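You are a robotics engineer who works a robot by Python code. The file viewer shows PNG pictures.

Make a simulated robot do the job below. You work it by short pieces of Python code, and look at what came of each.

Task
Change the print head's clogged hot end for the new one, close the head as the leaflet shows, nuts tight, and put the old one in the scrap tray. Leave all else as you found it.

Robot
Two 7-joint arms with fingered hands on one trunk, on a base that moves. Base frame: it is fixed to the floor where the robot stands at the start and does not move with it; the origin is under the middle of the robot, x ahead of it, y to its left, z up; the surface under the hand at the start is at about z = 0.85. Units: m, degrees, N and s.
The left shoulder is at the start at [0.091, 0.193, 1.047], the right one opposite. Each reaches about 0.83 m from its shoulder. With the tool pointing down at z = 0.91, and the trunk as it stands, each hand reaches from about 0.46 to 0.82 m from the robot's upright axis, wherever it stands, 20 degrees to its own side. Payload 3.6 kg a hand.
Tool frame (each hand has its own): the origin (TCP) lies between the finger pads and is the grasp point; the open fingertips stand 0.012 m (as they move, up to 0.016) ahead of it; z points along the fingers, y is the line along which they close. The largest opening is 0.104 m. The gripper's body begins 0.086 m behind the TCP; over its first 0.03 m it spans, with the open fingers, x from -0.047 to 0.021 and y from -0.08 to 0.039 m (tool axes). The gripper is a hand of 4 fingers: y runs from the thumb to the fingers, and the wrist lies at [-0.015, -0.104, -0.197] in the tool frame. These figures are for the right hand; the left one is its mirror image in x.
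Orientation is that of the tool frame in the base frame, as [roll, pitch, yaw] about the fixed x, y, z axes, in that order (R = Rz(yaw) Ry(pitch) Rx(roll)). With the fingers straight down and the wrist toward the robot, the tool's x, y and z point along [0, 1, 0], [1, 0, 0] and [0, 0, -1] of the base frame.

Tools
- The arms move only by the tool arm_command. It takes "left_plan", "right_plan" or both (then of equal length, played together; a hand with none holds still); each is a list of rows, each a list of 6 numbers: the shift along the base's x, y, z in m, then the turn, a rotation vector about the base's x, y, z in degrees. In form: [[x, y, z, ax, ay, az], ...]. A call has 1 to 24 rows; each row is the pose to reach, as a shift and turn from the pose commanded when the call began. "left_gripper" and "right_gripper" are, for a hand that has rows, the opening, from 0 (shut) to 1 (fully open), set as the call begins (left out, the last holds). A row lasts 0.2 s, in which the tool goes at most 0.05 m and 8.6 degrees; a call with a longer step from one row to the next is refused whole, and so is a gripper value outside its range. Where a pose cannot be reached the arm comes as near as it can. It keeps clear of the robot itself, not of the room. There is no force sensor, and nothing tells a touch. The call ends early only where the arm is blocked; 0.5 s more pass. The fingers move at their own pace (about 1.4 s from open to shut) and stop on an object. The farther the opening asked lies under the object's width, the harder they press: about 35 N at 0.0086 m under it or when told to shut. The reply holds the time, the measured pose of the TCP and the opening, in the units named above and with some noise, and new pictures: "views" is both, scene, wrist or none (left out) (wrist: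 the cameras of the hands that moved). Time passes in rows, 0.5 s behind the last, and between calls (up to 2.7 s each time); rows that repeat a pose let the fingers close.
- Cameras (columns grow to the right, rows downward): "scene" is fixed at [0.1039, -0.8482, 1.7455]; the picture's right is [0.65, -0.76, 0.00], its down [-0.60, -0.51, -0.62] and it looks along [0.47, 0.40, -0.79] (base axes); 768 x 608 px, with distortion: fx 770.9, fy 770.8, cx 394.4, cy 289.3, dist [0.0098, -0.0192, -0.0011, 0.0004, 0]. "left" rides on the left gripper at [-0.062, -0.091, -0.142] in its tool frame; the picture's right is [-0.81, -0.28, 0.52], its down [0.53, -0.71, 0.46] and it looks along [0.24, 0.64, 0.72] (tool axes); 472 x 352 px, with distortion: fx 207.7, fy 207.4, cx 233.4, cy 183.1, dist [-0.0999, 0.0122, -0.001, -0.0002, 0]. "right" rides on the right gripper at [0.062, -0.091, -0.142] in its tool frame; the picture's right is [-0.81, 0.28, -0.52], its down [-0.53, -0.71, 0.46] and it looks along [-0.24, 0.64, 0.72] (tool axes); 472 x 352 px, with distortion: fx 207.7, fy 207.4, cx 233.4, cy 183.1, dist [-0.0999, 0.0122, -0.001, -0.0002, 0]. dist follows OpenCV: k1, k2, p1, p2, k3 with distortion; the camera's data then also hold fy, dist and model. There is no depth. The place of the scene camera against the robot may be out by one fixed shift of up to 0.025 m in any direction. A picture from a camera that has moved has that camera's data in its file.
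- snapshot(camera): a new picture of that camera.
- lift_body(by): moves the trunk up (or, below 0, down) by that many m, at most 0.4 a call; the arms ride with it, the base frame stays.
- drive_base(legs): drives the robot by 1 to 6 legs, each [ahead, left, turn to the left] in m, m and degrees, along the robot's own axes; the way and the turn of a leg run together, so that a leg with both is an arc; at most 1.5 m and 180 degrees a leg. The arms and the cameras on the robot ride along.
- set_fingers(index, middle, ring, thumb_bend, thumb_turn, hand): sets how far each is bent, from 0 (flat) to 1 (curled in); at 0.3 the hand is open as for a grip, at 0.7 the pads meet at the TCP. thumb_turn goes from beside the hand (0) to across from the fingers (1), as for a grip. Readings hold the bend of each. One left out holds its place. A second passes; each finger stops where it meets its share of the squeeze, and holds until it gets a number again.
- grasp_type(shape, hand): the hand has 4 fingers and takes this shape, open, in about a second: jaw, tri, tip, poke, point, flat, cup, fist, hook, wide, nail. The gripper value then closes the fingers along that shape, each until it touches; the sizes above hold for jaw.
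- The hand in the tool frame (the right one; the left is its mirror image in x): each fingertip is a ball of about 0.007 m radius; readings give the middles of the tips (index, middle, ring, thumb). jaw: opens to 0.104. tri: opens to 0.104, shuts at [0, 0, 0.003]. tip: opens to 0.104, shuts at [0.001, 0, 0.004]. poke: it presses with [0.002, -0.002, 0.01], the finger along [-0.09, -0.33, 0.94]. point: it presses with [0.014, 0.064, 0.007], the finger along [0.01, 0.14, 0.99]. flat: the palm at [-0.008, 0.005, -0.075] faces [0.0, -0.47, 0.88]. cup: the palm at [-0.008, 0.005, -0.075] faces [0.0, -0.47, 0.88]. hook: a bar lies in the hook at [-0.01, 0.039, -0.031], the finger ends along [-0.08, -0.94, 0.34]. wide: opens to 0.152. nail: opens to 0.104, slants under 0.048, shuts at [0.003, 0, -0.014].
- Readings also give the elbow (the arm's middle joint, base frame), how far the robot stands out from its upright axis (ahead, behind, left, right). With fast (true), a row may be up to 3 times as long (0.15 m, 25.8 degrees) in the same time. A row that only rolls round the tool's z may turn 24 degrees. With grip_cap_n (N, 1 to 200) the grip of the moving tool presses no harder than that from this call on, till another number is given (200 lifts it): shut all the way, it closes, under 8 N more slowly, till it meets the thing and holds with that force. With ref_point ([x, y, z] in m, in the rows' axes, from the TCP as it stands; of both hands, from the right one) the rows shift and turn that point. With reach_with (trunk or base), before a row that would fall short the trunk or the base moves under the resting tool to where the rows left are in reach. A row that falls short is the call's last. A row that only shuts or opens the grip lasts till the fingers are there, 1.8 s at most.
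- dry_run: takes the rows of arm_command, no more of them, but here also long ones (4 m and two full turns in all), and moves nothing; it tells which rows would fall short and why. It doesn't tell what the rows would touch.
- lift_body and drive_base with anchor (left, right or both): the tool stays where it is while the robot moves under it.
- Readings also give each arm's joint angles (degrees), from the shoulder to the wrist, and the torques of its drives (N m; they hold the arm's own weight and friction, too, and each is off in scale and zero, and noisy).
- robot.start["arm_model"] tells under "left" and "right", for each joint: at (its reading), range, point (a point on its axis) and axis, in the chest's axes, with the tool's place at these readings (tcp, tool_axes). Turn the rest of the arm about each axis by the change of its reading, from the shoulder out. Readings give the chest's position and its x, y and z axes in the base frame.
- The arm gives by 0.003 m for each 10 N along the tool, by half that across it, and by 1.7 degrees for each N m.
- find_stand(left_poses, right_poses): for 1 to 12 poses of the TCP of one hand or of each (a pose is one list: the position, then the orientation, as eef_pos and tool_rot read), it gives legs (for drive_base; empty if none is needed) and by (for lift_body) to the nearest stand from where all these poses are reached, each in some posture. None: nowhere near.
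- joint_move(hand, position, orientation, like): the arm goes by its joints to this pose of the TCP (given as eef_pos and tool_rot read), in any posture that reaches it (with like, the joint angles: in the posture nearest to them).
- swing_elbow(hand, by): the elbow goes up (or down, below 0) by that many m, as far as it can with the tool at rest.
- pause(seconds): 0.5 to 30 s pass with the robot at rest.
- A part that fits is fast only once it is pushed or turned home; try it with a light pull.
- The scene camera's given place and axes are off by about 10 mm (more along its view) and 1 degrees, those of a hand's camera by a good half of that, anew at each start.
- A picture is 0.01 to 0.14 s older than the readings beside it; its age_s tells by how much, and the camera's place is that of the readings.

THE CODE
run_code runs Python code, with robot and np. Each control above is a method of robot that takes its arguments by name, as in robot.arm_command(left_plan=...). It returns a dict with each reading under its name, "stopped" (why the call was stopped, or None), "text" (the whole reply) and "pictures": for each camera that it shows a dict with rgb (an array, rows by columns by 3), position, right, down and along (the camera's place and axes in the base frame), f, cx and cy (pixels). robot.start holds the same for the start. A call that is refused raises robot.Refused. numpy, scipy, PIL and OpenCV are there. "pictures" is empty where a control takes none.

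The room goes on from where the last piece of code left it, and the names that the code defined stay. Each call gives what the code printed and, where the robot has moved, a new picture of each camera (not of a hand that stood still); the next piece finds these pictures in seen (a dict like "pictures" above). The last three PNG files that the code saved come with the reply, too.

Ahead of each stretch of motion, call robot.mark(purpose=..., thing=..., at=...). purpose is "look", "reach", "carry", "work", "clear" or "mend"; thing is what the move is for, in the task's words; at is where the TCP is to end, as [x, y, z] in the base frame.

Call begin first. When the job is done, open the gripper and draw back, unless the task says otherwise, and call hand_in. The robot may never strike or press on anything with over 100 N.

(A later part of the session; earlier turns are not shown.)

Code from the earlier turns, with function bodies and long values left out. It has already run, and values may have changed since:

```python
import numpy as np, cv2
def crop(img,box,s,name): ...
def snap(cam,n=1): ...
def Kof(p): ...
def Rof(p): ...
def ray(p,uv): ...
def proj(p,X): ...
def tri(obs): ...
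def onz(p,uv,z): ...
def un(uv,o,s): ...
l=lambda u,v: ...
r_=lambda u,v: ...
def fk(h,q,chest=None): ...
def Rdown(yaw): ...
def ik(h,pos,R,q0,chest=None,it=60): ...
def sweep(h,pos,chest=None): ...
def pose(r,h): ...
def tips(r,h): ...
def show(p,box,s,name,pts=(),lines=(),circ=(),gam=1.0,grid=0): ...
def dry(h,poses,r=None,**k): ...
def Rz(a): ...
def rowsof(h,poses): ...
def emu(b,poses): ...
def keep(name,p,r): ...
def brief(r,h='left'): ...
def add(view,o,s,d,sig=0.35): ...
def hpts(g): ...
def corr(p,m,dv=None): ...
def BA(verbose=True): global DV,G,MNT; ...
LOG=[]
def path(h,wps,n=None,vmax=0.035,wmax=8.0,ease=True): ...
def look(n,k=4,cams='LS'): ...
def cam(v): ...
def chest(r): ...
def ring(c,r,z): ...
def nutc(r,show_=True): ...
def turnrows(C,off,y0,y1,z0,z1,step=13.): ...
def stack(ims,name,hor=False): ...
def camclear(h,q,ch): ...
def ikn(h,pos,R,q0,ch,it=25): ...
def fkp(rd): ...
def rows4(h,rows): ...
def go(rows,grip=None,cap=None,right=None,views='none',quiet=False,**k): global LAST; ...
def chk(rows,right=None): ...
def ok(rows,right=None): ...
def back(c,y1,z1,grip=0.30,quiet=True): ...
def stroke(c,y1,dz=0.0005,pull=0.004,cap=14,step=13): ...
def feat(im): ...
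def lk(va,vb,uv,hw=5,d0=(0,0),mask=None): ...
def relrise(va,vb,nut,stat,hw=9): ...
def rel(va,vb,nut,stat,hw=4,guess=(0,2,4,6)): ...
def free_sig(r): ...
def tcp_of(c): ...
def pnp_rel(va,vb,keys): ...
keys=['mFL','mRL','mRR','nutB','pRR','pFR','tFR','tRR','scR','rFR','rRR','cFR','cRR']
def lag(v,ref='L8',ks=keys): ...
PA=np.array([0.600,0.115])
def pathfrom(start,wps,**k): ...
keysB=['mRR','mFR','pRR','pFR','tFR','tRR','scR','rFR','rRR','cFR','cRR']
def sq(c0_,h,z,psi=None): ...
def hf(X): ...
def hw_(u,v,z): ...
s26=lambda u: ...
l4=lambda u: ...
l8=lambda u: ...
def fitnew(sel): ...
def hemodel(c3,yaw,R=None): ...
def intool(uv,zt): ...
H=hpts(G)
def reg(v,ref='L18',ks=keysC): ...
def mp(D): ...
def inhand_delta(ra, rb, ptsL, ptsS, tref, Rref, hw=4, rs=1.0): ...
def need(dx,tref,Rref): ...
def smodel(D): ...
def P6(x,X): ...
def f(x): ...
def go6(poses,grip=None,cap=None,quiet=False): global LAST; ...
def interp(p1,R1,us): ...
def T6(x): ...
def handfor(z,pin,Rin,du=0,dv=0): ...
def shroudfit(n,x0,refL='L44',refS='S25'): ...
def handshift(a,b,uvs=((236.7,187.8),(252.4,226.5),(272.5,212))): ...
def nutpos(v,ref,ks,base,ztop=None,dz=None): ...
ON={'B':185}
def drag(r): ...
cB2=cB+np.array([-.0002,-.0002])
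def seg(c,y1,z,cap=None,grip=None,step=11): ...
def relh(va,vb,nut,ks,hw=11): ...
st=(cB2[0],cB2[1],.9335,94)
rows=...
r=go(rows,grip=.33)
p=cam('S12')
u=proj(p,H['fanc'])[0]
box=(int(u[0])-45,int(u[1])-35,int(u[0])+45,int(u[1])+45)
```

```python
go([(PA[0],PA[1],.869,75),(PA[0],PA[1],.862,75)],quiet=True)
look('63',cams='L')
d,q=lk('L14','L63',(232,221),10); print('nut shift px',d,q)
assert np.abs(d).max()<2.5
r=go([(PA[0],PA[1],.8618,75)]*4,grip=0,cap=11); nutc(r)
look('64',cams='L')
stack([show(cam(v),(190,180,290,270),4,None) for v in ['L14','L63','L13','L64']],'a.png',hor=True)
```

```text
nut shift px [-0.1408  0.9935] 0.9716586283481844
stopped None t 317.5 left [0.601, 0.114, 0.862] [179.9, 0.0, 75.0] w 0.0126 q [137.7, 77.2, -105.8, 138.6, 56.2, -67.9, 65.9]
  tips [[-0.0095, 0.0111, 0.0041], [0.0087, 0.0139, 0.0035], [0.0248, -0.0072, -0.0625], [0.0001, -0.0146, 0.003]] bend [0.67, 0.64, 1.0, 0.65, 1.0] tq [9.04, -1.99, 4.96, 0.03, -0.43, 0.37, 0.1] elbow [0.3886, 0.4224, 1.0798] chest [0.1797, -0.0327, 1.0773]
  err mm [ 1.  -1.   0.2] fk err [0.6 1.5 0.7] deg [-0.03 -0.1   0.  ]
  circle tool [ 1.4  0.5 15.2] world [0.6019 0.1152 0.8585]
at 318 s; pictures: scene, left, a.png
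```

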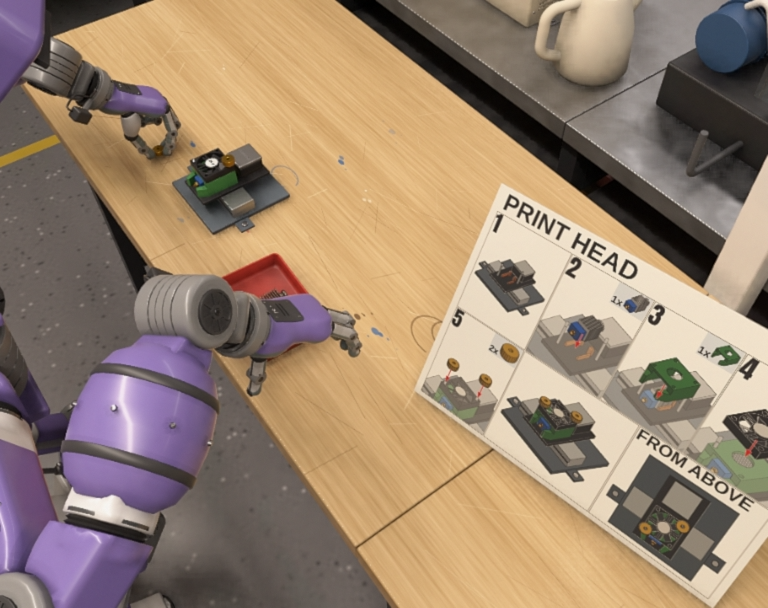

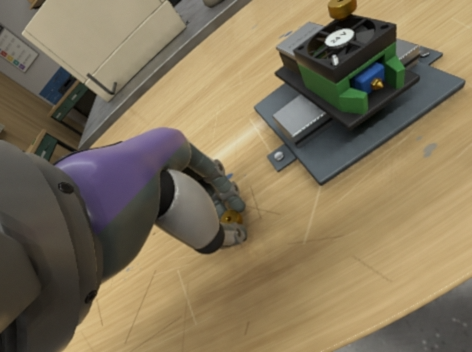

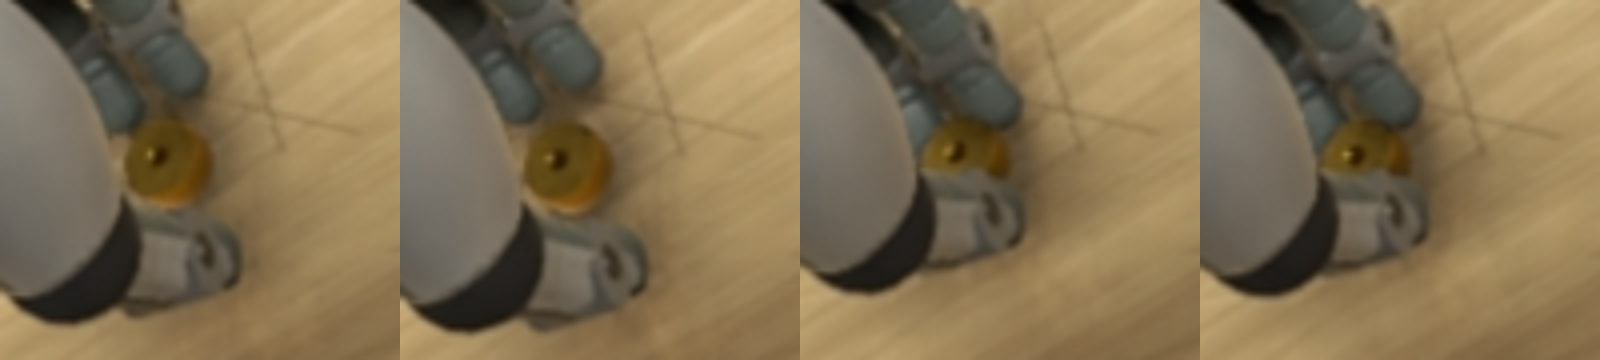

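```python
cA=np.array([0.5875,-0.0139])
robot.mark(purpose="carry",thing="front nut",at=[float(cA[0]),float(cA[1]),0.9345])
rows=path('left',[(PA[0],PA[1],.872,76),(.598,.10,.905,86),(.592,.045,.955,110),(cA[0],cA[1]+.004,.955,128),(cA[0],cA[1],.950,130),(cA[0],cA[1],.9445,130)],vmax=.025)
ok(rows); r=go(rows); nutc(r)
look('65',k=8)
print(keys)
for v in ['Lb4','Lb5','Lb6','L65']:
    c,e,n=pnp_rel('L8',v,keys); print(v,tcp_of(c)[0],round(e,2),n,[lk('Lb6',v,u,h)[0].round(2).tolist() for u,h in(((231,216),5),((240,216),4))])
stack([show(cam(v),(195,185,275,265),6,None,gam=.8) for v in ['Lb5','Lb6','L65']],'a.png',hor=True)
```

```text
stopped None t 319.8 left [0.5874, -0.014, 0.9445] [-180.0, -0.3, 130.1] w 0.0125 q [150.3, 27.6, -103.1, 119.8, 85.9, -107.0, 138.1]
  tips [[-0.0095, 0.0111, 0.0041], [0.0097, 0.0141, 0.0031], [0.0262, -0.0038, -0.0668], [0.0002, -0.0135, 0.0036]] bend [0.67, 0.65, 1.0, 0.65, 1.0] tq [13.96, 0.05, 5.23, -1.98, -0.42, -0.46, 0.08] elbow [0.5143, 0.2149, 1.1897] chest [0.1796, -0.033, 1.0792]
  err mm [-0.1 -0.1  0. ] fk err [-0.3 -0.3 -0.6] deg [0.23 0.19 0.1 ]
  circle tool [ 1.9  1.4 15. ] world [ 0.5872 -0.0117  0.9409]
['mFL', 'mRL', 'mRR', 'nutB', 'pRR', 'pFR', 'tFR', 'tRR', 'scR', 'rFR', 'rRR', 'cFR', 'cRR']
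Lb4 [ 0.5871 -0.0131  0.9366] 0.09 13 [[-0.49, 1.82], [1.38, 0.92]]
Lb5 [ 0.5873 -0.0132  0.9373] 0.08 13 [[0.86, 1.64], [1.18, 1.37]]
Lb6 [ 0.5876 -0.0126  0.9402] 0.07 13 [[-0.0, 0.0], [-0.0, -0.0]]
L65 [ 0.5878 -0.0134  0.9442] 0.1 13 [[-1.17, 0.4], [-1.0, 0.95]]
at 320 s; pictures: scene, left, a.png
```

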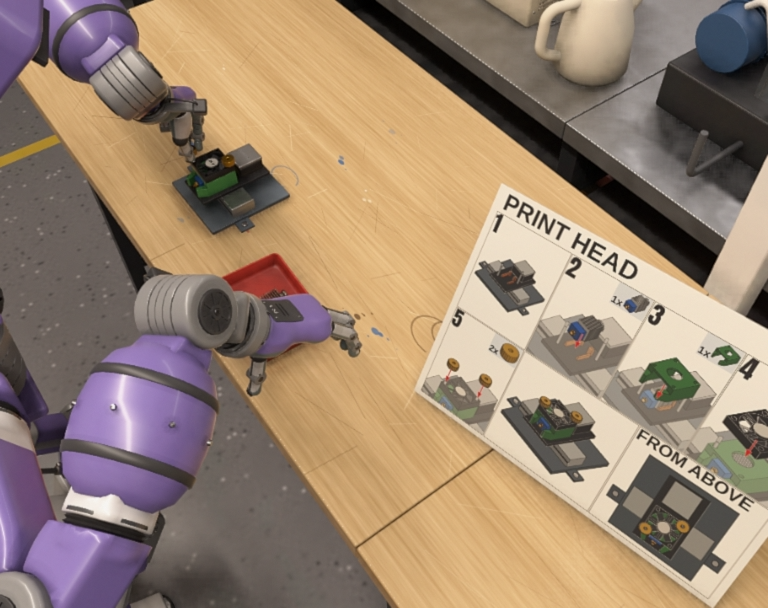

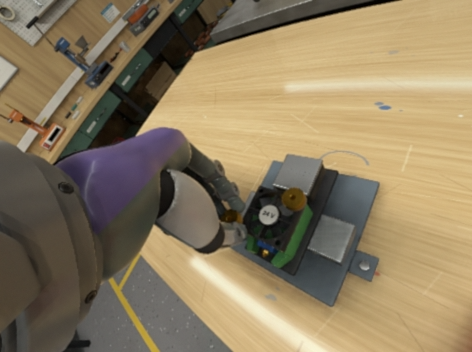

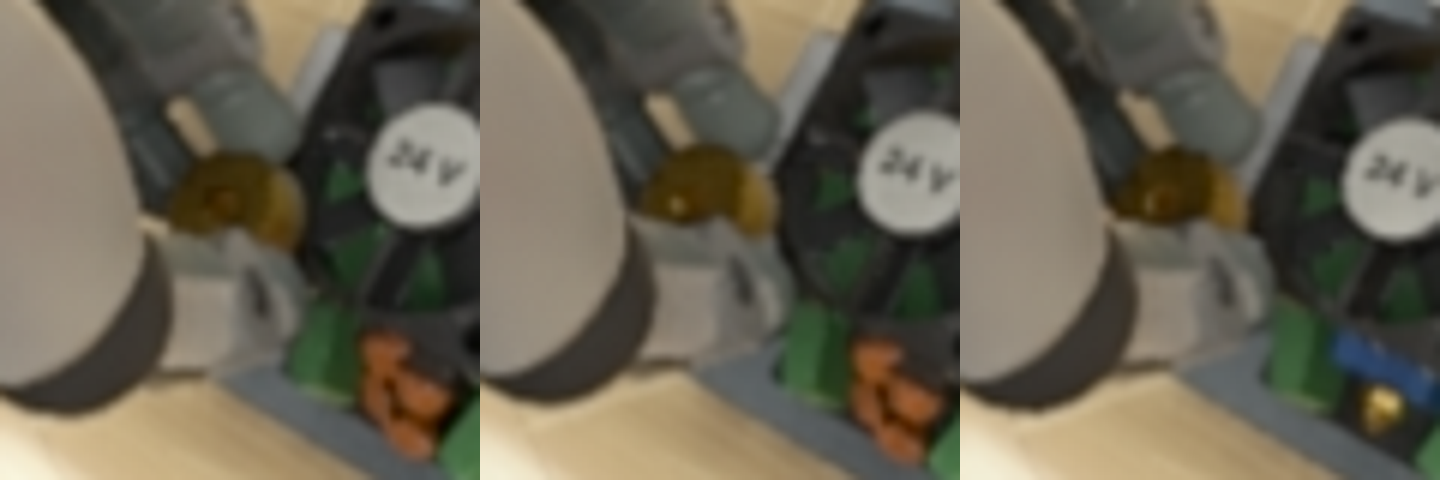

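```python
for v in ['Lb4','Lb5']:
    nutpos(v,'L8',keys,'Lb6',ztop=.9362)
for dz in(0,.0005,.001): 
    nutpos('Lb6','L8',keys,'Lb6',dz=dz); nutpos('L65','L8',keys,'Lb6',dz=dz)
print('B')
for dz in(0,.0005,.001): nutpos('L59','LB2',keysB,'Lb6',dz=dz); nutpos('L60','LB2',keysB,'Lb6',dz=dz)
for v in ['LB5','LB6','LB7']: nutpos(v,'LB2',keysB,'Lb6',ztop=.9362)
stack([show(cam(v),(212,198,252,238),9,None,gam=.7) for v in ['Lb6','L59','L60','L65']],'a.png',hor=True)
```

```text
Lb4 tcp [ 0.5871 -0.0131  0.9366] d [[-0.49, 1.82], [1.38, 0.92]] nut [ 0.5864 -0.0131  0.9362]
Lb5 tcp [ 0.5873 -0.0132  0.9373] d [[0.86, 1.64], [1.18, 1.37]] nut [ 0.5868 -0.0134  0.9362]
Lb6 tcp [ 0.5876 -0.0126  0.9402] d [[-0.0, 0.0], [-0.0, -0.0]] nut [ 0.588  -0.012   0.9402]
L65 tcp [ 0.5878 -0.0134  0.9442] d [[-1.17, 0.4], [-1.0, 0.95]] nut [ 0.5874 -0.0118  0.9442]
Lb6 tcp [ 0.5876 -0.0126  0.9402] d [[-0.0, 0.0], [-0.0, -0.0]] nut [ 0.5879 -0.0123  0.9407]
L65 tcp [ 0.5878 -0.0134  0.9442] d [[-1.17, 0.4], [-1.0, 0.95]] nut [ 0.5873 -0.0122  0.9447]
Lb6 tcp [ 0.5876 -0.0126  0.9402] d [[-0.0, 0.0], [-0.0, -0.0]] nut [ 0.5877 -0.0127  0.9412]
L65 tcp [ 0.5878 -0.0134  0.9442] d [[-1.17, 0.4], [-1.0, 0.95]] nut [ 0.5872 -0.0126  0.9452]
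B
L59 tcp [ 0.6165 -0.0616  0.9448] d [[1.05, 0.24], [0.63, -0.46]] nut [ 0.6171 -0.0618  0.9448]
L60 tcp [ 0.6168 -0.0621  0.9368] d [[1.34, -1.41], [0.59, 0.61]] nut [ 0.6177 -0.0623  0.9368]
L59 tcp [ 0.6165 -0.0616  0.9448] d [[1.05, 0.24], [0.63, -0.46]] nut [ 0.617  -0.0622  0.9453]
L60 tcp [ 0.6168 -0.0621  0.9368] d [[1.34, -1.41], [0.59, 0.61]] nut [ 0.6176 -0.0627  0.9373]
L59 tcp [ 0.6165 -0.0616  0.9448] d [[1.05, 0.24], [0.63, -0.46]] nut [ 0.6169 -0.0626  0.9458]
L60 tcp [ 0.6168 -0.0621  0.9368] d [[1.34, -1.41], [0.59, 0.61]] nut [ 0.6175 -0.0631  0.9378]
LB5 tcp [ 0.6173 -0.0614  0.9361] d [[1.12, 0.72], [0.94, 0.58]] nut [ 0.6173 -0.0622  0.9362]
LB6 tcp [ 0.6169 -0.0613  0.9374] d [[2.04, 0.84], [2.18, 1.67]] nut [ 0.6168 -0.0624  0.9362]
LB7 tcp [ 0.6165 -0.0624  0.9375] d [[-0.35, 0.9], [1.25, 1.47]] nut [ 0.6163 -0.0616  0.9362]
at 320 s; pictures: a.png
```

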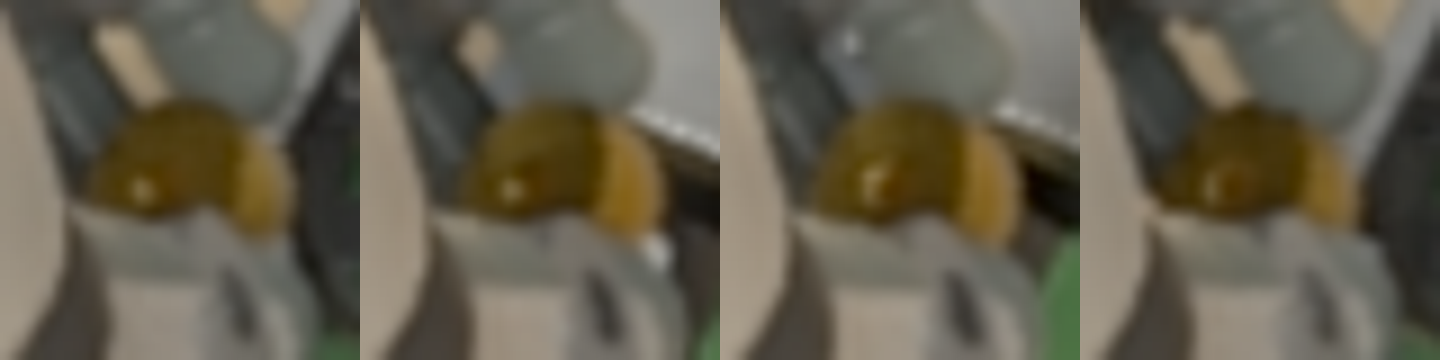

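```python
cA1=np.array([0.5869,-0.0148])
r=go([(cA1[0],cA1[1],z,130) for z in(.9415,.939,.937,.9355,.9345)]); nutc(r)
look('66',k=8)
for dz in(0,.0005,.001): nutpos('L66','L8',keys,'Lb6',dz=dz)
nutpos('L66','L8',keys,'Lb6',ztop=.9372)
stack([show(cam(v),(205,190,265,250),7,None,gam=.7) for v in ['Lb5','L65','L66']],'a.png',hor=True)
p=cam('S12'); u=proj(p,H['nutA'])[0]; box=(int(u[0])-25,int(u[1])-25,int(u[0])+25,int(u[1])+25)
stack([show(cam(v),box,8,None,gam=.7) for v in ['S8','S65','S66']],'b.png',hor=True)
```

```text
stopped None t 321.3 left [0.5862, -0.0162, 0.9355] [179.9, 0.0, 130.0] w 0.0126 q [149.3, 27.4, -103.6, 120.3, 84.8, -106.6, 139.0]
  tips [[-0.0095, 0.0111, 0.0041], [0.0085, 0.0135, 0.0032], [0.0262, -0.0038, -0.0668], [0.0002, -0.0135, 0.0036]] bend [0.67, 0.66, 1.0, 0.66, 1.0] tq [12.89, -0.53, 3.79, -1.24, 0.21, -0.74, 0.03] elbow [0.5199, 0.2128, 1.1835] chest [0.1797, -0.0334, 1.0792]
  err mm [-0.7 -1.4  1. ] fk err [ 0.  -0.7  0.8] deg [ 0.06 -0.08 -0.  ]
  circle tool [ 1.   1.  14.6] world [ 0.5863 -0.0148  0.9319]
L66 tcp [ 0.5874 -0.0149  0.9365] d [[-0.77, 0.14], [-0.86, 0.17]] nut [ 0.5875 -0.0134  0.9365]
L66 tcp [ 0.5874 -0.0149  0.9365] d [[-0.77, 0.14], [-0.86, 0.17]] nut [ 0.5874 -0.0138  0.937 ]
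L66 tcp [ 0.5874 -0.0149  0.9365] d [[-0.77, 0.14], [-0.86, 0.17]] nut [ 0.5873 -0.0142  0.9375]
L66 tcp [ 0.5874 -0.0149  0.9365] d [[-0.77, 0.14], [-0.86, 0.17]] nut [ 0.5874 -0.014   0.9372]
at 321 s; pictures: scene, left, a.png, b.png
```

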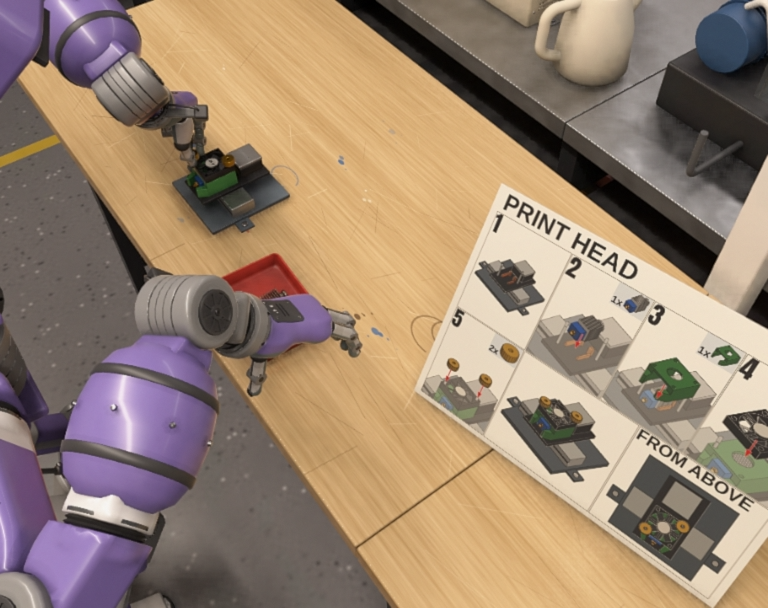

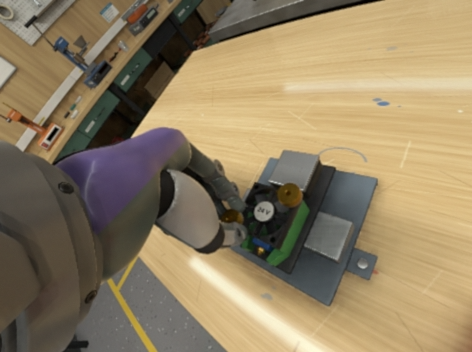

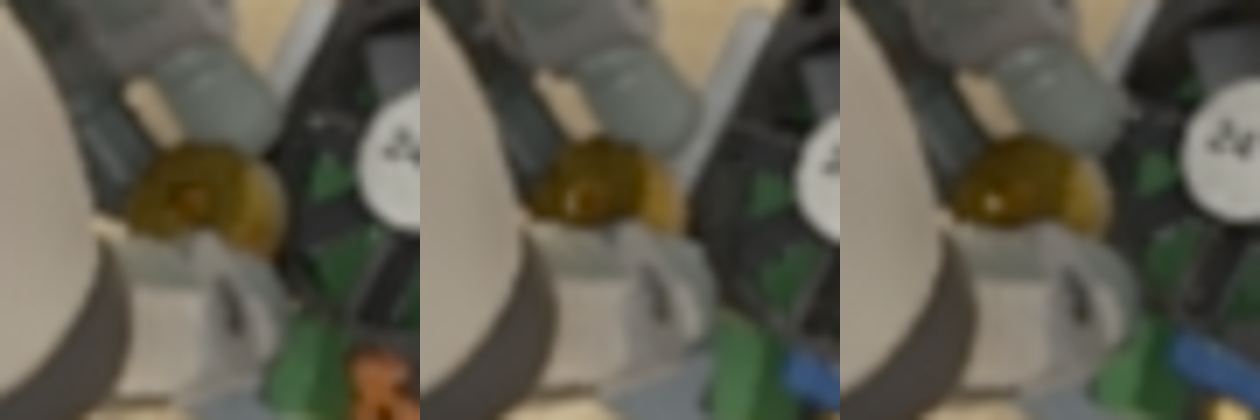

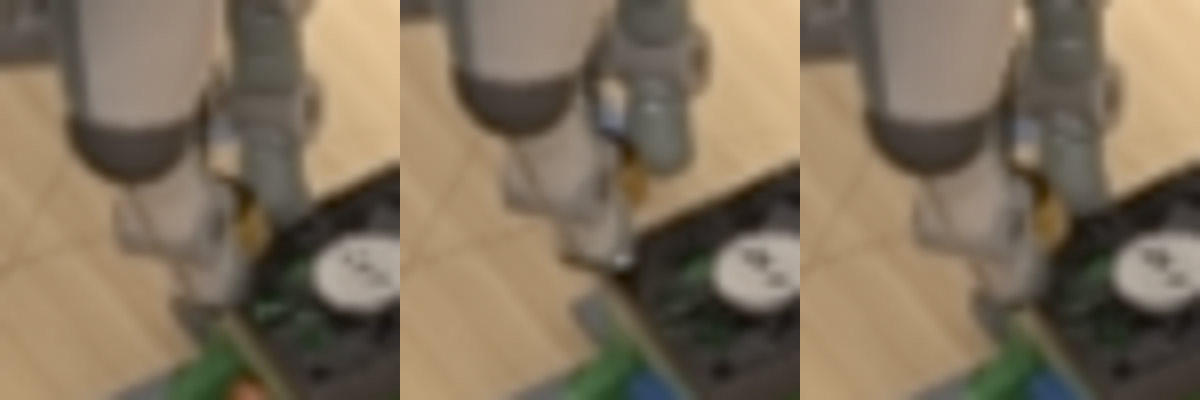

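```python
robot.mark(purpose="work",thing="front nut (screw on)",at=[0.5874,-0.0137,0.9345])
ys=[124]+list(np.linspace(124,-43,14)[1:])+[-51,-55]
cE=np.array([0.5873,-0.0136])
rows=[]
for i,y in enumerate(ys):
    t=(130-y)/185; c=cA1+(cE-cA1)*t; rows.append((c[0],c[1],.9345,y))
rows[-1]=(cE[0],cE[1],.937,-55); rows.append((cE[0],cE[1],.9395,-55))
ok(rows); r=go(rows); nutc(r)
look('67',k=8)
print(LOG[82][0],LOG[82][1]['left_eef_pos'],LOG[82][1]['left_joint torques'])
ks=['cFL','rFL','mFL','scL','pFL','rRL','tFL','hRL','hFR']
for v in ['La5','La6','L67']:
    c,e,n=pnp_rel('L5',v,ks); print(v,tcp_of(c)[0],round(e,2),n)
stack([show(cam(v),(195,180,285,270),5,None,gam=.8) for v in ['La6','L61','L67']],'a.png',hor=True)
stack([show(cam(v),box,8,None,gam=.7) for v in ['S0','S67']],'b.png',hor=True)
```

```text
stopped None t 325.0 left [0.587, -0.0129, 0.9365] [-179.9, 0.1, -55.0] w 0.0123 q [128.5, 40.1, -83.4, 90.2, 129.7, -92.9, -78.6]
  tips [[-0.0088, 0.0102, 0.0031], [0.0077, 0.0138, 0.0043], [0.0262, -0.0038, -0.0668], [0.0001, -0.0139, 0.0032]] bend [0.67, 0.65, 1.0, 0.65, 1.0] tq [18.42, -1.7, 8.11, -0.46, 1.4, 0.72, 0.11] elbow [0.5196, 0.2701, 1.0913] chest [0.1789, -0.0333, 1.0782]
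  err mm [-0.3  0.7 -3. ] fk err [-1.2  1.2 -1.5] deg [ 0.14 -0.02 -0.  ]
  circle tool [ 2.   0.5 14.5] world [ 0.5877 -0.0148  0.933 ]
(np.float64(0.6177), np.float64(-0.062), 0.9395, -55) [0.6164, -0.0622, 0.938] [19.36, -1.46, 7.62, -0.2, 1.57, 0.41, 0.13]
La5 [ 0.5876 -0.014   0.9364] 0.06 8
La6 [ 0.5857 -0.0146  0.937 ] 0.42 7
L67 [ 0.5862 -0.0134  0.9384] 0.41 7
at 325 s; pictures: scene, left, a.png, b.png
```

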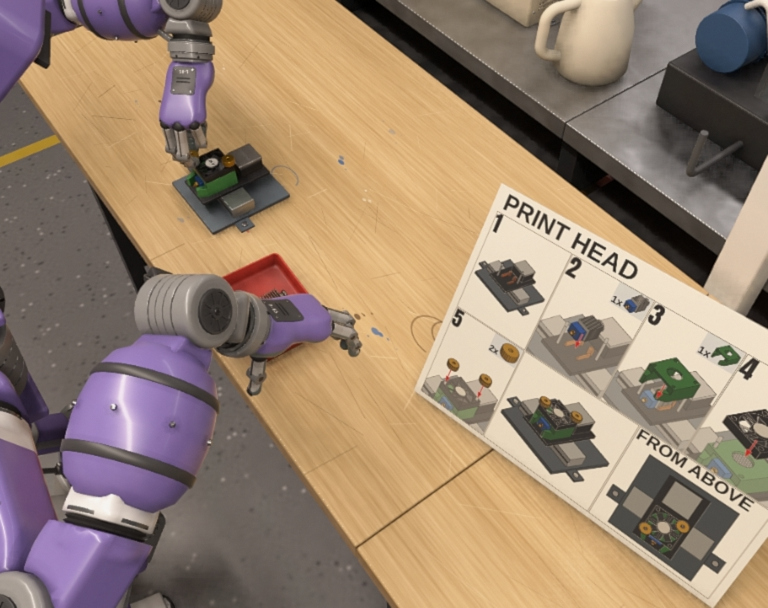

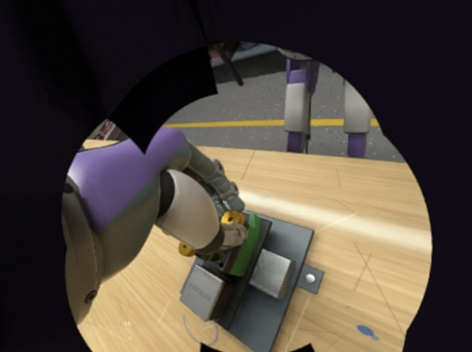

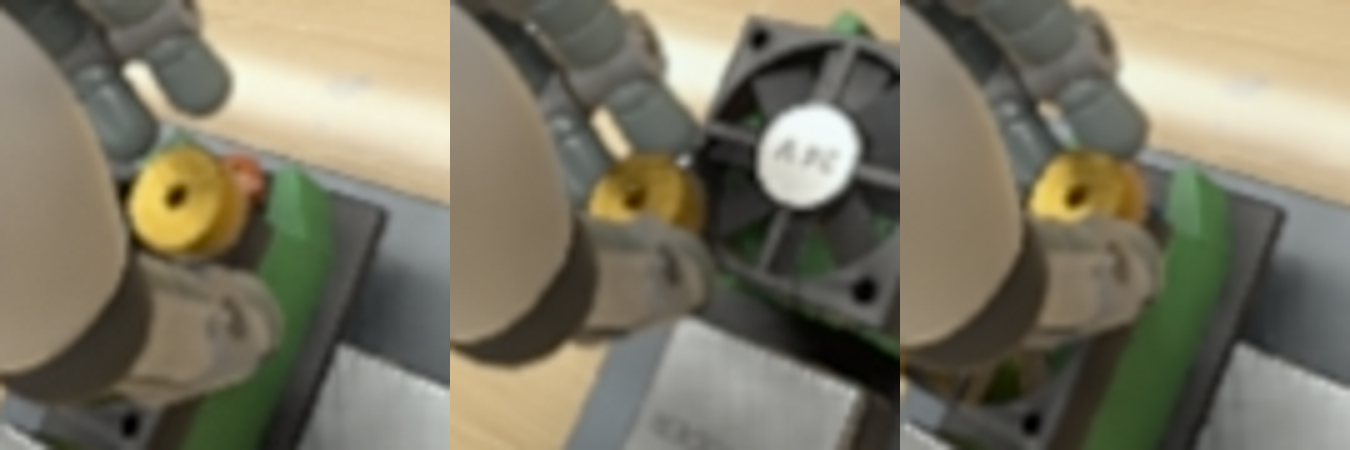

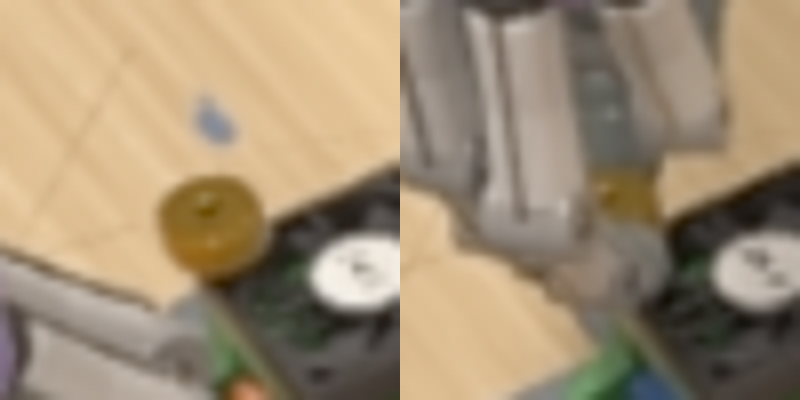

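```python
cA=np.array([0.5874,-0.0137]); ON['A']=185
zg=.9350
for i in range(3):
    back(cA,130,zg); look('Aon%d'%i,k=6,cams='L')
    r=stroke(cA,-45,dz=-.0003,pull=0,cap=14); ON['A']+=175; zg-=.00025
    print(ON,'drag',round(drag(r),1))
    if drag(r)>3: break
ksA=['mFL','mRL','mRR','nutB','pRR','pFR','tFR','tRR','scR','rFR','rRR','cFR','cRR']
for i in (1,2): print(relh('LAon0','LAon%d'%i,'nutA',ksA))
stack([show(cam('LAon%d'%i),(205,190,265,250),7,None,gam=.7) for i in range(3)],'a.png',hor=True)
```

```text
stopped None t 332.5 left [0.5863, -0.0138, 0.9346] [179.6, -0.3, -44.8] w 0.0103 q [128.5, 43.8, -85.8, 93.8, 129.3, -85.0, -71.9]
  tips [[-0.0091, 0.0116, 0.0033], [0.0101, 0.0115, 0.0041], [0.0253, -0.0039, -0.0662], [0.0004, -0.0139, 0.0034]] bend [0.66, 0.67, 1.0, 0.65, 1.0] tq [15.97, -1.0, 7.04, -1.01, 0.44, 0.94, -0.02] elbow [0.5135, 0.2926, 1.0958] chest [0.177, -0.0339, 1.0853]
  err mm [-1.1 -0.1 -0.1] fk err [-1.2  0.3  1.1] deg [-0.5   0.07  0.2 ]
  circle tool [ 0.4  0.6 14.5] world [ 0.5862 -0.0146  0.931 ]
{'B': 1820, 'A': 360} drag 0.1
stopped None t 339.8 left [0.5868, -0.0142, 0.9351] [179.7, -0.2, -45.3] w 0.0126 q [130.7, 43.6, -88.0, 93.9, 130.5, -84.3, -72.6]
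  tips [[-0.0084, 0.0108, 0.0034], [0.0092, 0.0108, 0.0043], [0.0245, -0.004, -0.0664], [0.0001, -0.0146, 0.0027]] bend [0.68, 0.67, 1.0, 0.64, 1.0] tq [15.8, -0.9, 5.51, -0.11, 1.12, -0.61, 0.28] elbow [0.5124, 0.2883, 1.0995] chest [0.1797, -0.0344, 1.0814]
  err mm [-0.6 -0.5  0.6] fk err [ 0.5 -1.4  0.4] deg [-0.35  0.07 -0.3 ]
  circle tool [ 0.4 -0.4 14.2] world [ 0.5873 -0.0142  0.9316]
{'B': 1820, 'A': 535} drag 0.3
stopped None t 347.0 left [0.5867, -0.0142, 0.9346] [179.7, -0.3, -45.2] w 0.011 q [131.4, 43.8, -89.3, 94.1, 131.1, -83.6, -73.2]
  tips [[-0.01, 0.0099, 0.0035], [0.0082, 0.0117, 0.0025], [0.0248, -0.0037, -0.0655], [-0.0002, -0.0148, 0.003]] bend [0.68, 0.67, 1.0, 0.64, 1.0] tq [16.01, -1.39, 6.05, -0.67, 0.63, 0.33, 0.11] elbow [0.514, 0.2948, 1.1045] chest [0.1784, -0.0333, 1.0826]
  err mm [-0.7 -0.5  0.4] fk err [-1.1  0.1  0.7] deg [-0.42  0.   -0.2 ]
  circle tool [ 0.2 -0.3 14.5] world [ 0.5871 -0.0141  0.9316]
{'B': 1820, 'A': 710} drag -0.7
dz -0.39 side -0.02 q 0.944 pnp 0.07/13
dz -0.87 side -0.02 q 0.949 pnp 0.06/12
at 347 s; pictures: scene, left, a.png
```

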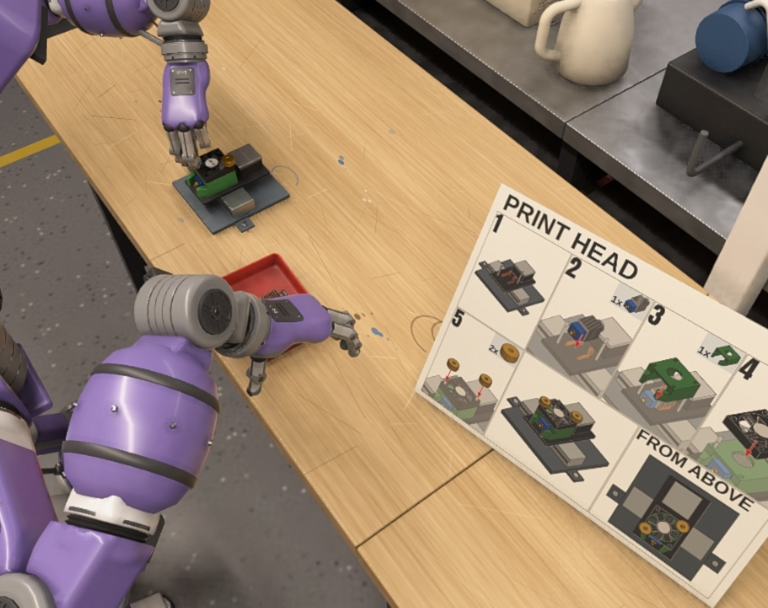

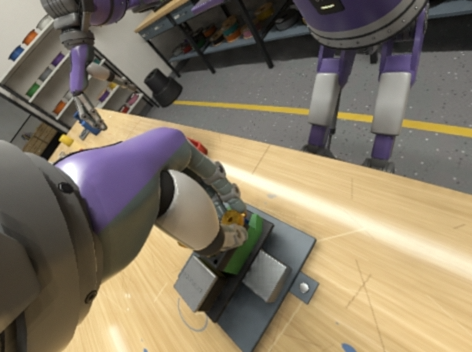

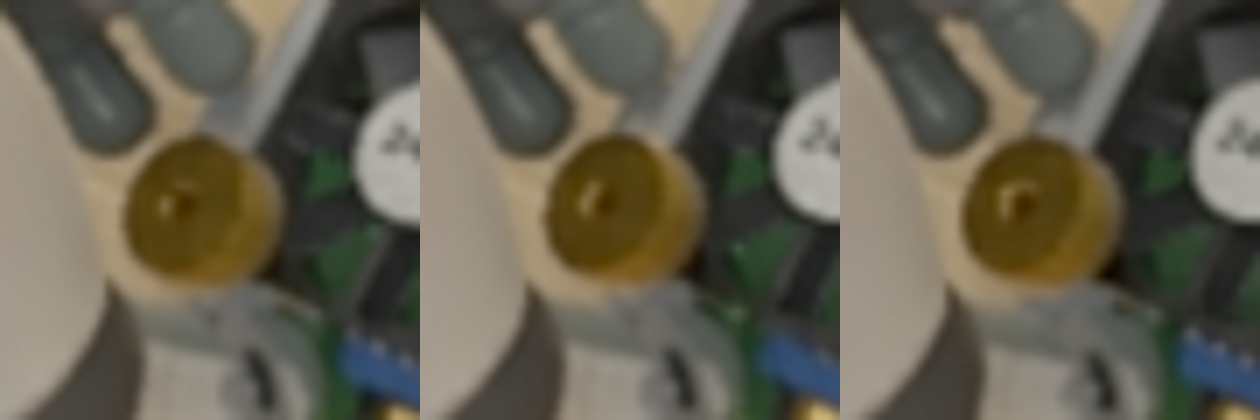

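```python
for i in range(3,6):
    back(cA,130,zg); look('Aon%d'%i,k=6,cams='L')
    r=stroke(cA,-45,dz=-.0003,pull=0,cap=14); ON['A']+=175; zg-=.0003
    print(ON,'drag',round(drag(r),1))
    if drag(r)>3: break
for j in range(1,i+1): print(j,relh('LAon0','LAon%d'%j,'nutA',ksA))
look('68',k=12)
stack([show(cam(v),box,8,None,gam=.7) for v in ['S0','S67','S68']],'b.png',hor=True)
```

```text
stopped None t 354.6 left [0.5872, -0.0147, 0.9347] [179.8, -0.1, -45.3] w 0.0087 q [128.9, 43.5, -85.8, 93.9, 129.2, -85.2, -71.8]
  tips [[-0.0097, 0.0111, 0.0047], [0.0086, 0.011, 0.0045], [0.0247, -0.0052, -0.0664], [0.001, -0.0152, 0.0026]] bend [0.66, 0.67, 1.0, 0.65, 1.0] tq [15.14, 0.39, 5.91, 0.11, 0.81, -0.29, 0.16] elbow [0.5118, 0.2871, 1.0923] chest [0.178, -0.0335, 1.0823]
  err mm [-0.2 -1.   0.7] fk err [-1.  -0.5  0.3] deg [-0.21  0.07 -0.3 ]
  circle tool [-0.6 -0.5 14.8] world [ 0.5871 -0.0139  0.9308]
{'B': 1820, 'A': 885} drag -1.6
stopped None t 362.1 left [0.5865, -0.0146, 0.9349] [179.5, -0.3, -45.2] w 0.011 q [130.5, 43.6, -88.9, 93.7, 130.8, -83.8, -73.4]
  tips [[-0.0089, 0.0118, 0.0041], [0.0078, 0.0111, 0.0042], [0.0254, -0.0047, -0.0651], [0.0008, -0.0148, 0.0027]] bend [0.67, 0.67, 1.0, 0.65, 1.0] tq [14.9, -0.73, 5.77, 0.03, 1.14, -0.76, 0.26] elbow [0.5155, 0.2907, 1.1034] chest [0.1772, -0.034, 1.0855]
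  err mm [-0.9 -0.9  1.2] fk err [-1.4 -0.9  0.9] deg [-0.57  0.14 -0.2 ]
  circle tool [-1.  -0.4 14.5] world [ 0.586  -0.0136  0.9312]
{'B': 1820, 'A': 1060} drag -1.4
stopped None t 369.7 left [0.5874, -0.0225, 0.9361] [179.5, -1.1, -45.0] w 0.005 q [129.6, 43.1, -87.1, 93.6, 129.9, -83.7, -72.6]
  tips [[-0.0093, 0.0096, 0.004], [0.0087, 0.0081, 0.0041], [0.025, -0.0059, -0.0662], [0.0054, 0.0034, -0.0032]] bend [0.68, 0.7, 1.0, 0.73, 1.0] tq [13.7, 3.7, 2.92, -0.26, -0.21, -3.6, 0.45] elbow [0.512, 0.2891, 1.0992] chest [0.1781, -0.0353, 1.0852]
  err mm [ 0.  -8.8  2.7] fk err [ 0.7 -7.8  3.5] deg [-1.13 -0.42 -0.  ]
  circle tool [-0.1 10.8  9.2] world [ 0.5797 -0.0301  0.9346]
{'B': 1820, 'A': 1235} drag -5.7
1 dz -0.39 side -0.02 q 0.944 pnp 0.07/13
2 dz -0.87 side -0.02 q 0.949 pnp 0.06/12
3 dz -1.16 side -0.02 q 0.961 pnp 0.07/13
4 dz -1.43 side 0.10 q 0.921 pnp 0.05/13
5 dz -1.71 side 0.24 q 0.959 pnp 0.08/13
at 370 s; pictures: scene, left, b.png
```

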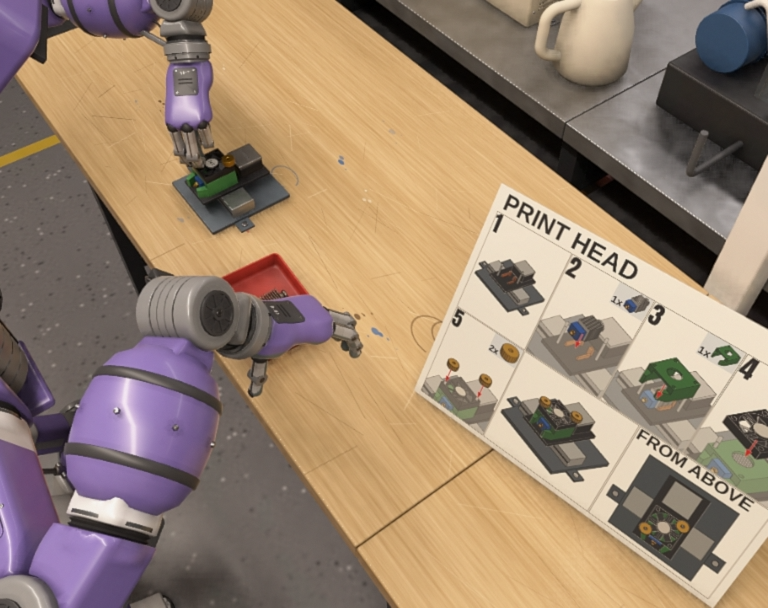

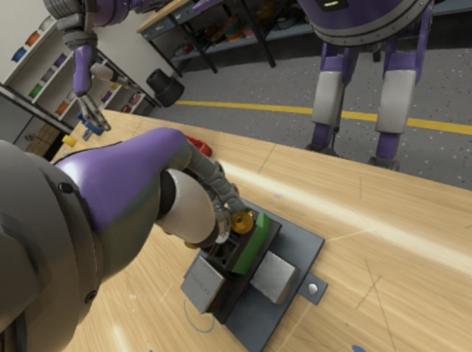

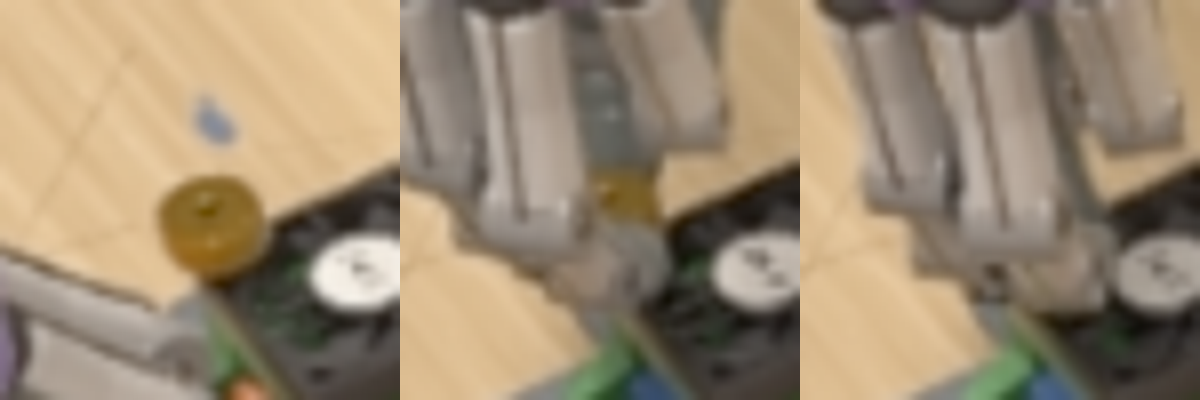

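```python
robot.mark(purpose="mend",thing="front nut (grip again after the thumb slid off)",at=[float(cA[0]),float(cA[1]),0.934])
stack([show(cam('L68'),(190,170,290,270),6,None,gam=.8)],'b.png')
r=go([(cA[0],cA[1],.936,-45)],grip=.30)
look('69',k=12)
back(cA,130,.9340); look('Aon6',k=12)
print(relh('LAon0','LAon6','nutA',ksA))
print('vs original',rel('L5','L69','nutA',['cFL','rFL','mFL'],7,guess=(0,1,2)),relh('L5','L69','nutA',ks))
for v in ['LAon%d'%j for j in range(7)]:
    c,e,n=pnp_rel('L8',v,keys); print(v,tcp_of(c)[0],lk('LAon0',v,(233,220),11)[0].round(2))
stack([show(cam(v),(195,180,285,270),5,None,gam=.8) for v in ['L5','L69','LAon6']],'a.png',hor=True)
```

```text
stopped None t 371.0 left [0.5863, -0.0145, 0.9365] [-179.9, 0.1, -45.1] w 0.029 q [129.9, 43.3, -87.3, 93.9, 129.8, -84.7, -71.9]
  tips [[-0.0081, 0.0228, 0.0038], [0.0087, 0.0223, 0.0036], [0.025, -0.0077, -0.055], [-0.0002, -0.0238, 0.0042]] bend [0.57, 0.58, 0.95, 0.59, 1.0] tq [15.23, -0.88, 6.03, -0.25, 0.63, 0.25, 0.13] elbow [0.5156, 0.2889, 1.0984] chest [0.1778, -0.0335, 1.0846]
  err mm [-1.1 -0.8  0.5] fk err [-1.8 -1.1  0.6] deg [ 0.14 -0.   -0.1 ]
dz -2.05 side -0.19 q 0.976 pnp 0.08/13
vs original (0.07, 0.79) dz 0.15 side 0.08 q 0.688 pnp 0.41/8
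LAon0 [ 0.5877 -0.0125  0.9356] [-0.  0.]
LAon1 [ 0.5874 -0.0123  0.935 ] [ 0.08 -0.35]
LAon2 [ 0.5876 -0.0126  0.9345] [-0.27 -0.04]
LAon3 [ 0.5872 -0.0125  0.9348] [ 0.25 -0.34]
LAon4 [ 0.588  -0.0124  0.9345] [0.24 0.41]
LAon5 [ 0.5881 -0.0128  0.9339] [-0.32  0.24]
LAon6 [ 0.5874 -0.0127  0.9341] [ 0.17 -0.06]
at 374 s; pictures: scene, left, b.png, a.png
```

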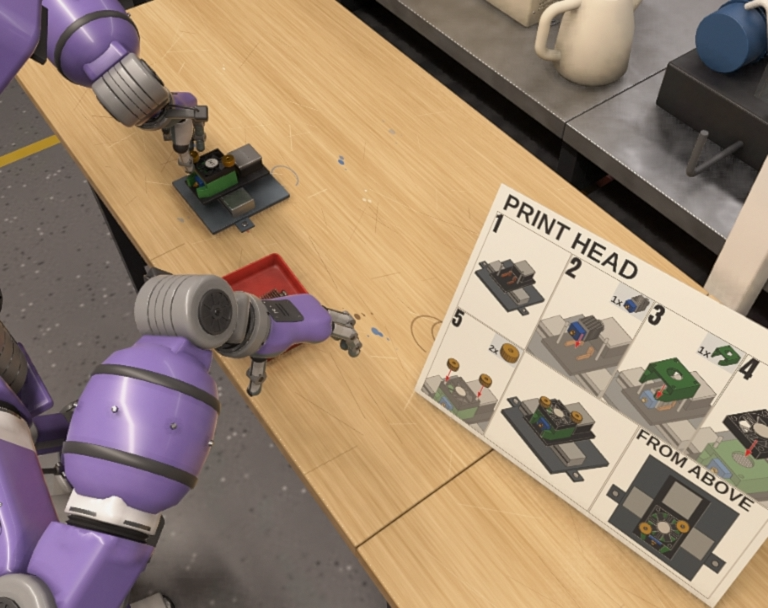

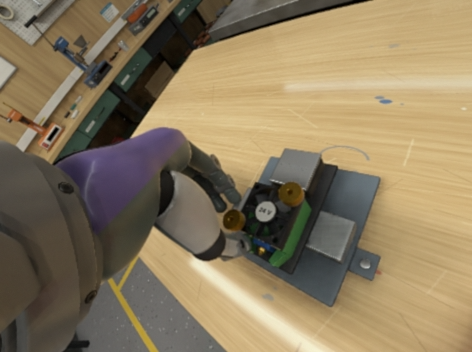

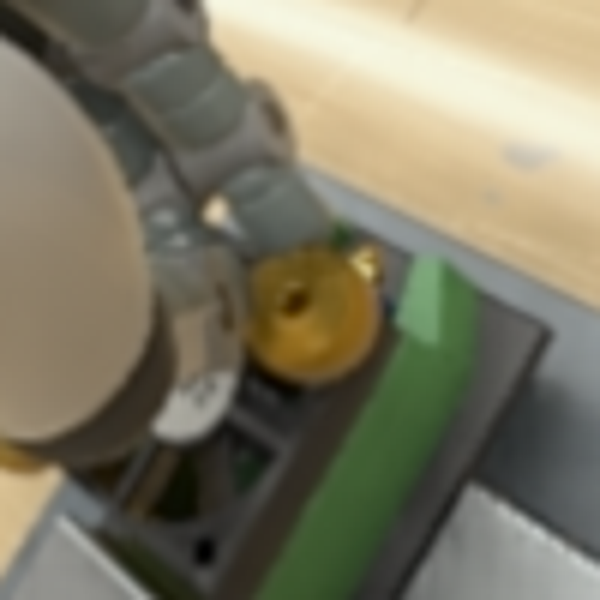

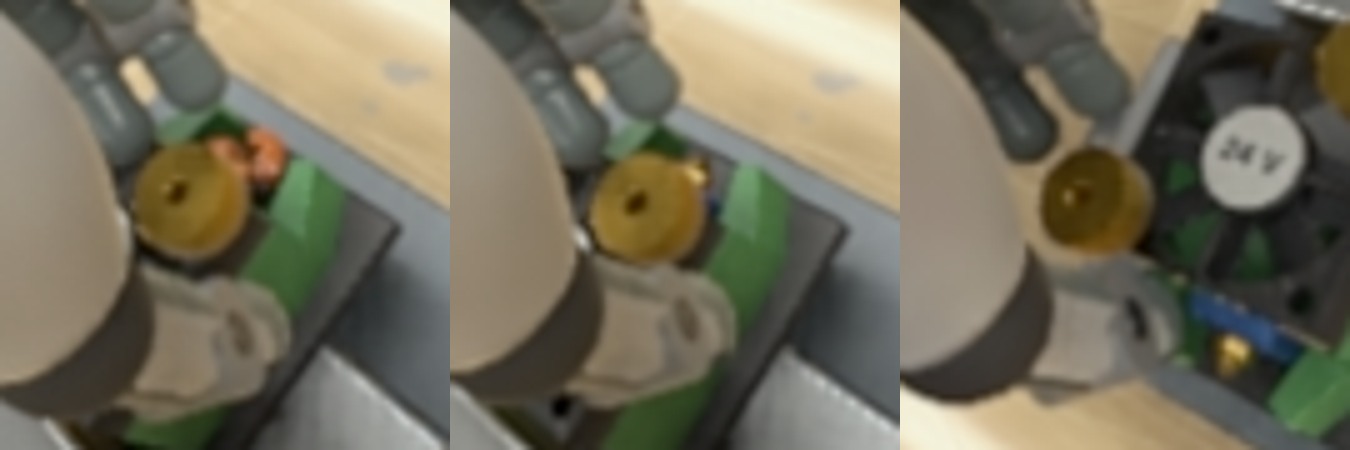

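```python
robot.mark(purpose="work",thing="front nut (tighten)",at=[float(cA[0]),float(cA[1]),0.9335])
cT=np.array([0.5872,-0.0139])
r=seg(cT,90,.9335,cap=18,grip=0); nutc(r); look('At1',cams='L'); ON['A']=1275
stack([show(cam(v),(190,180,290,270),5,None) for v in ['LBu1','LAt1']],'a.png',hor=True)
stack([show(cam(v),box,8,None,gam=.7) for v in ['S0','S69','SAon6']],'b.png',hor=True)
```

```text
yaw 90 drag -2.4 tips [[-6.6, 12.1, 5.0], [10.3, 3.5, 0.6], [4.3, -4.4, 0.3]] tq [11.61, -8.82, 10.6, 1.09, -0.55, 6.27, 0.8] err [ 2.5 10.6 -0.3] [1.   0.01 1.3 ]
  circle tool [ 0.3  4.8 10. ] world [ 0.5945 -0.0028  0.9312]
at 376 s; pictures: scene, left, a.png, b.png
```

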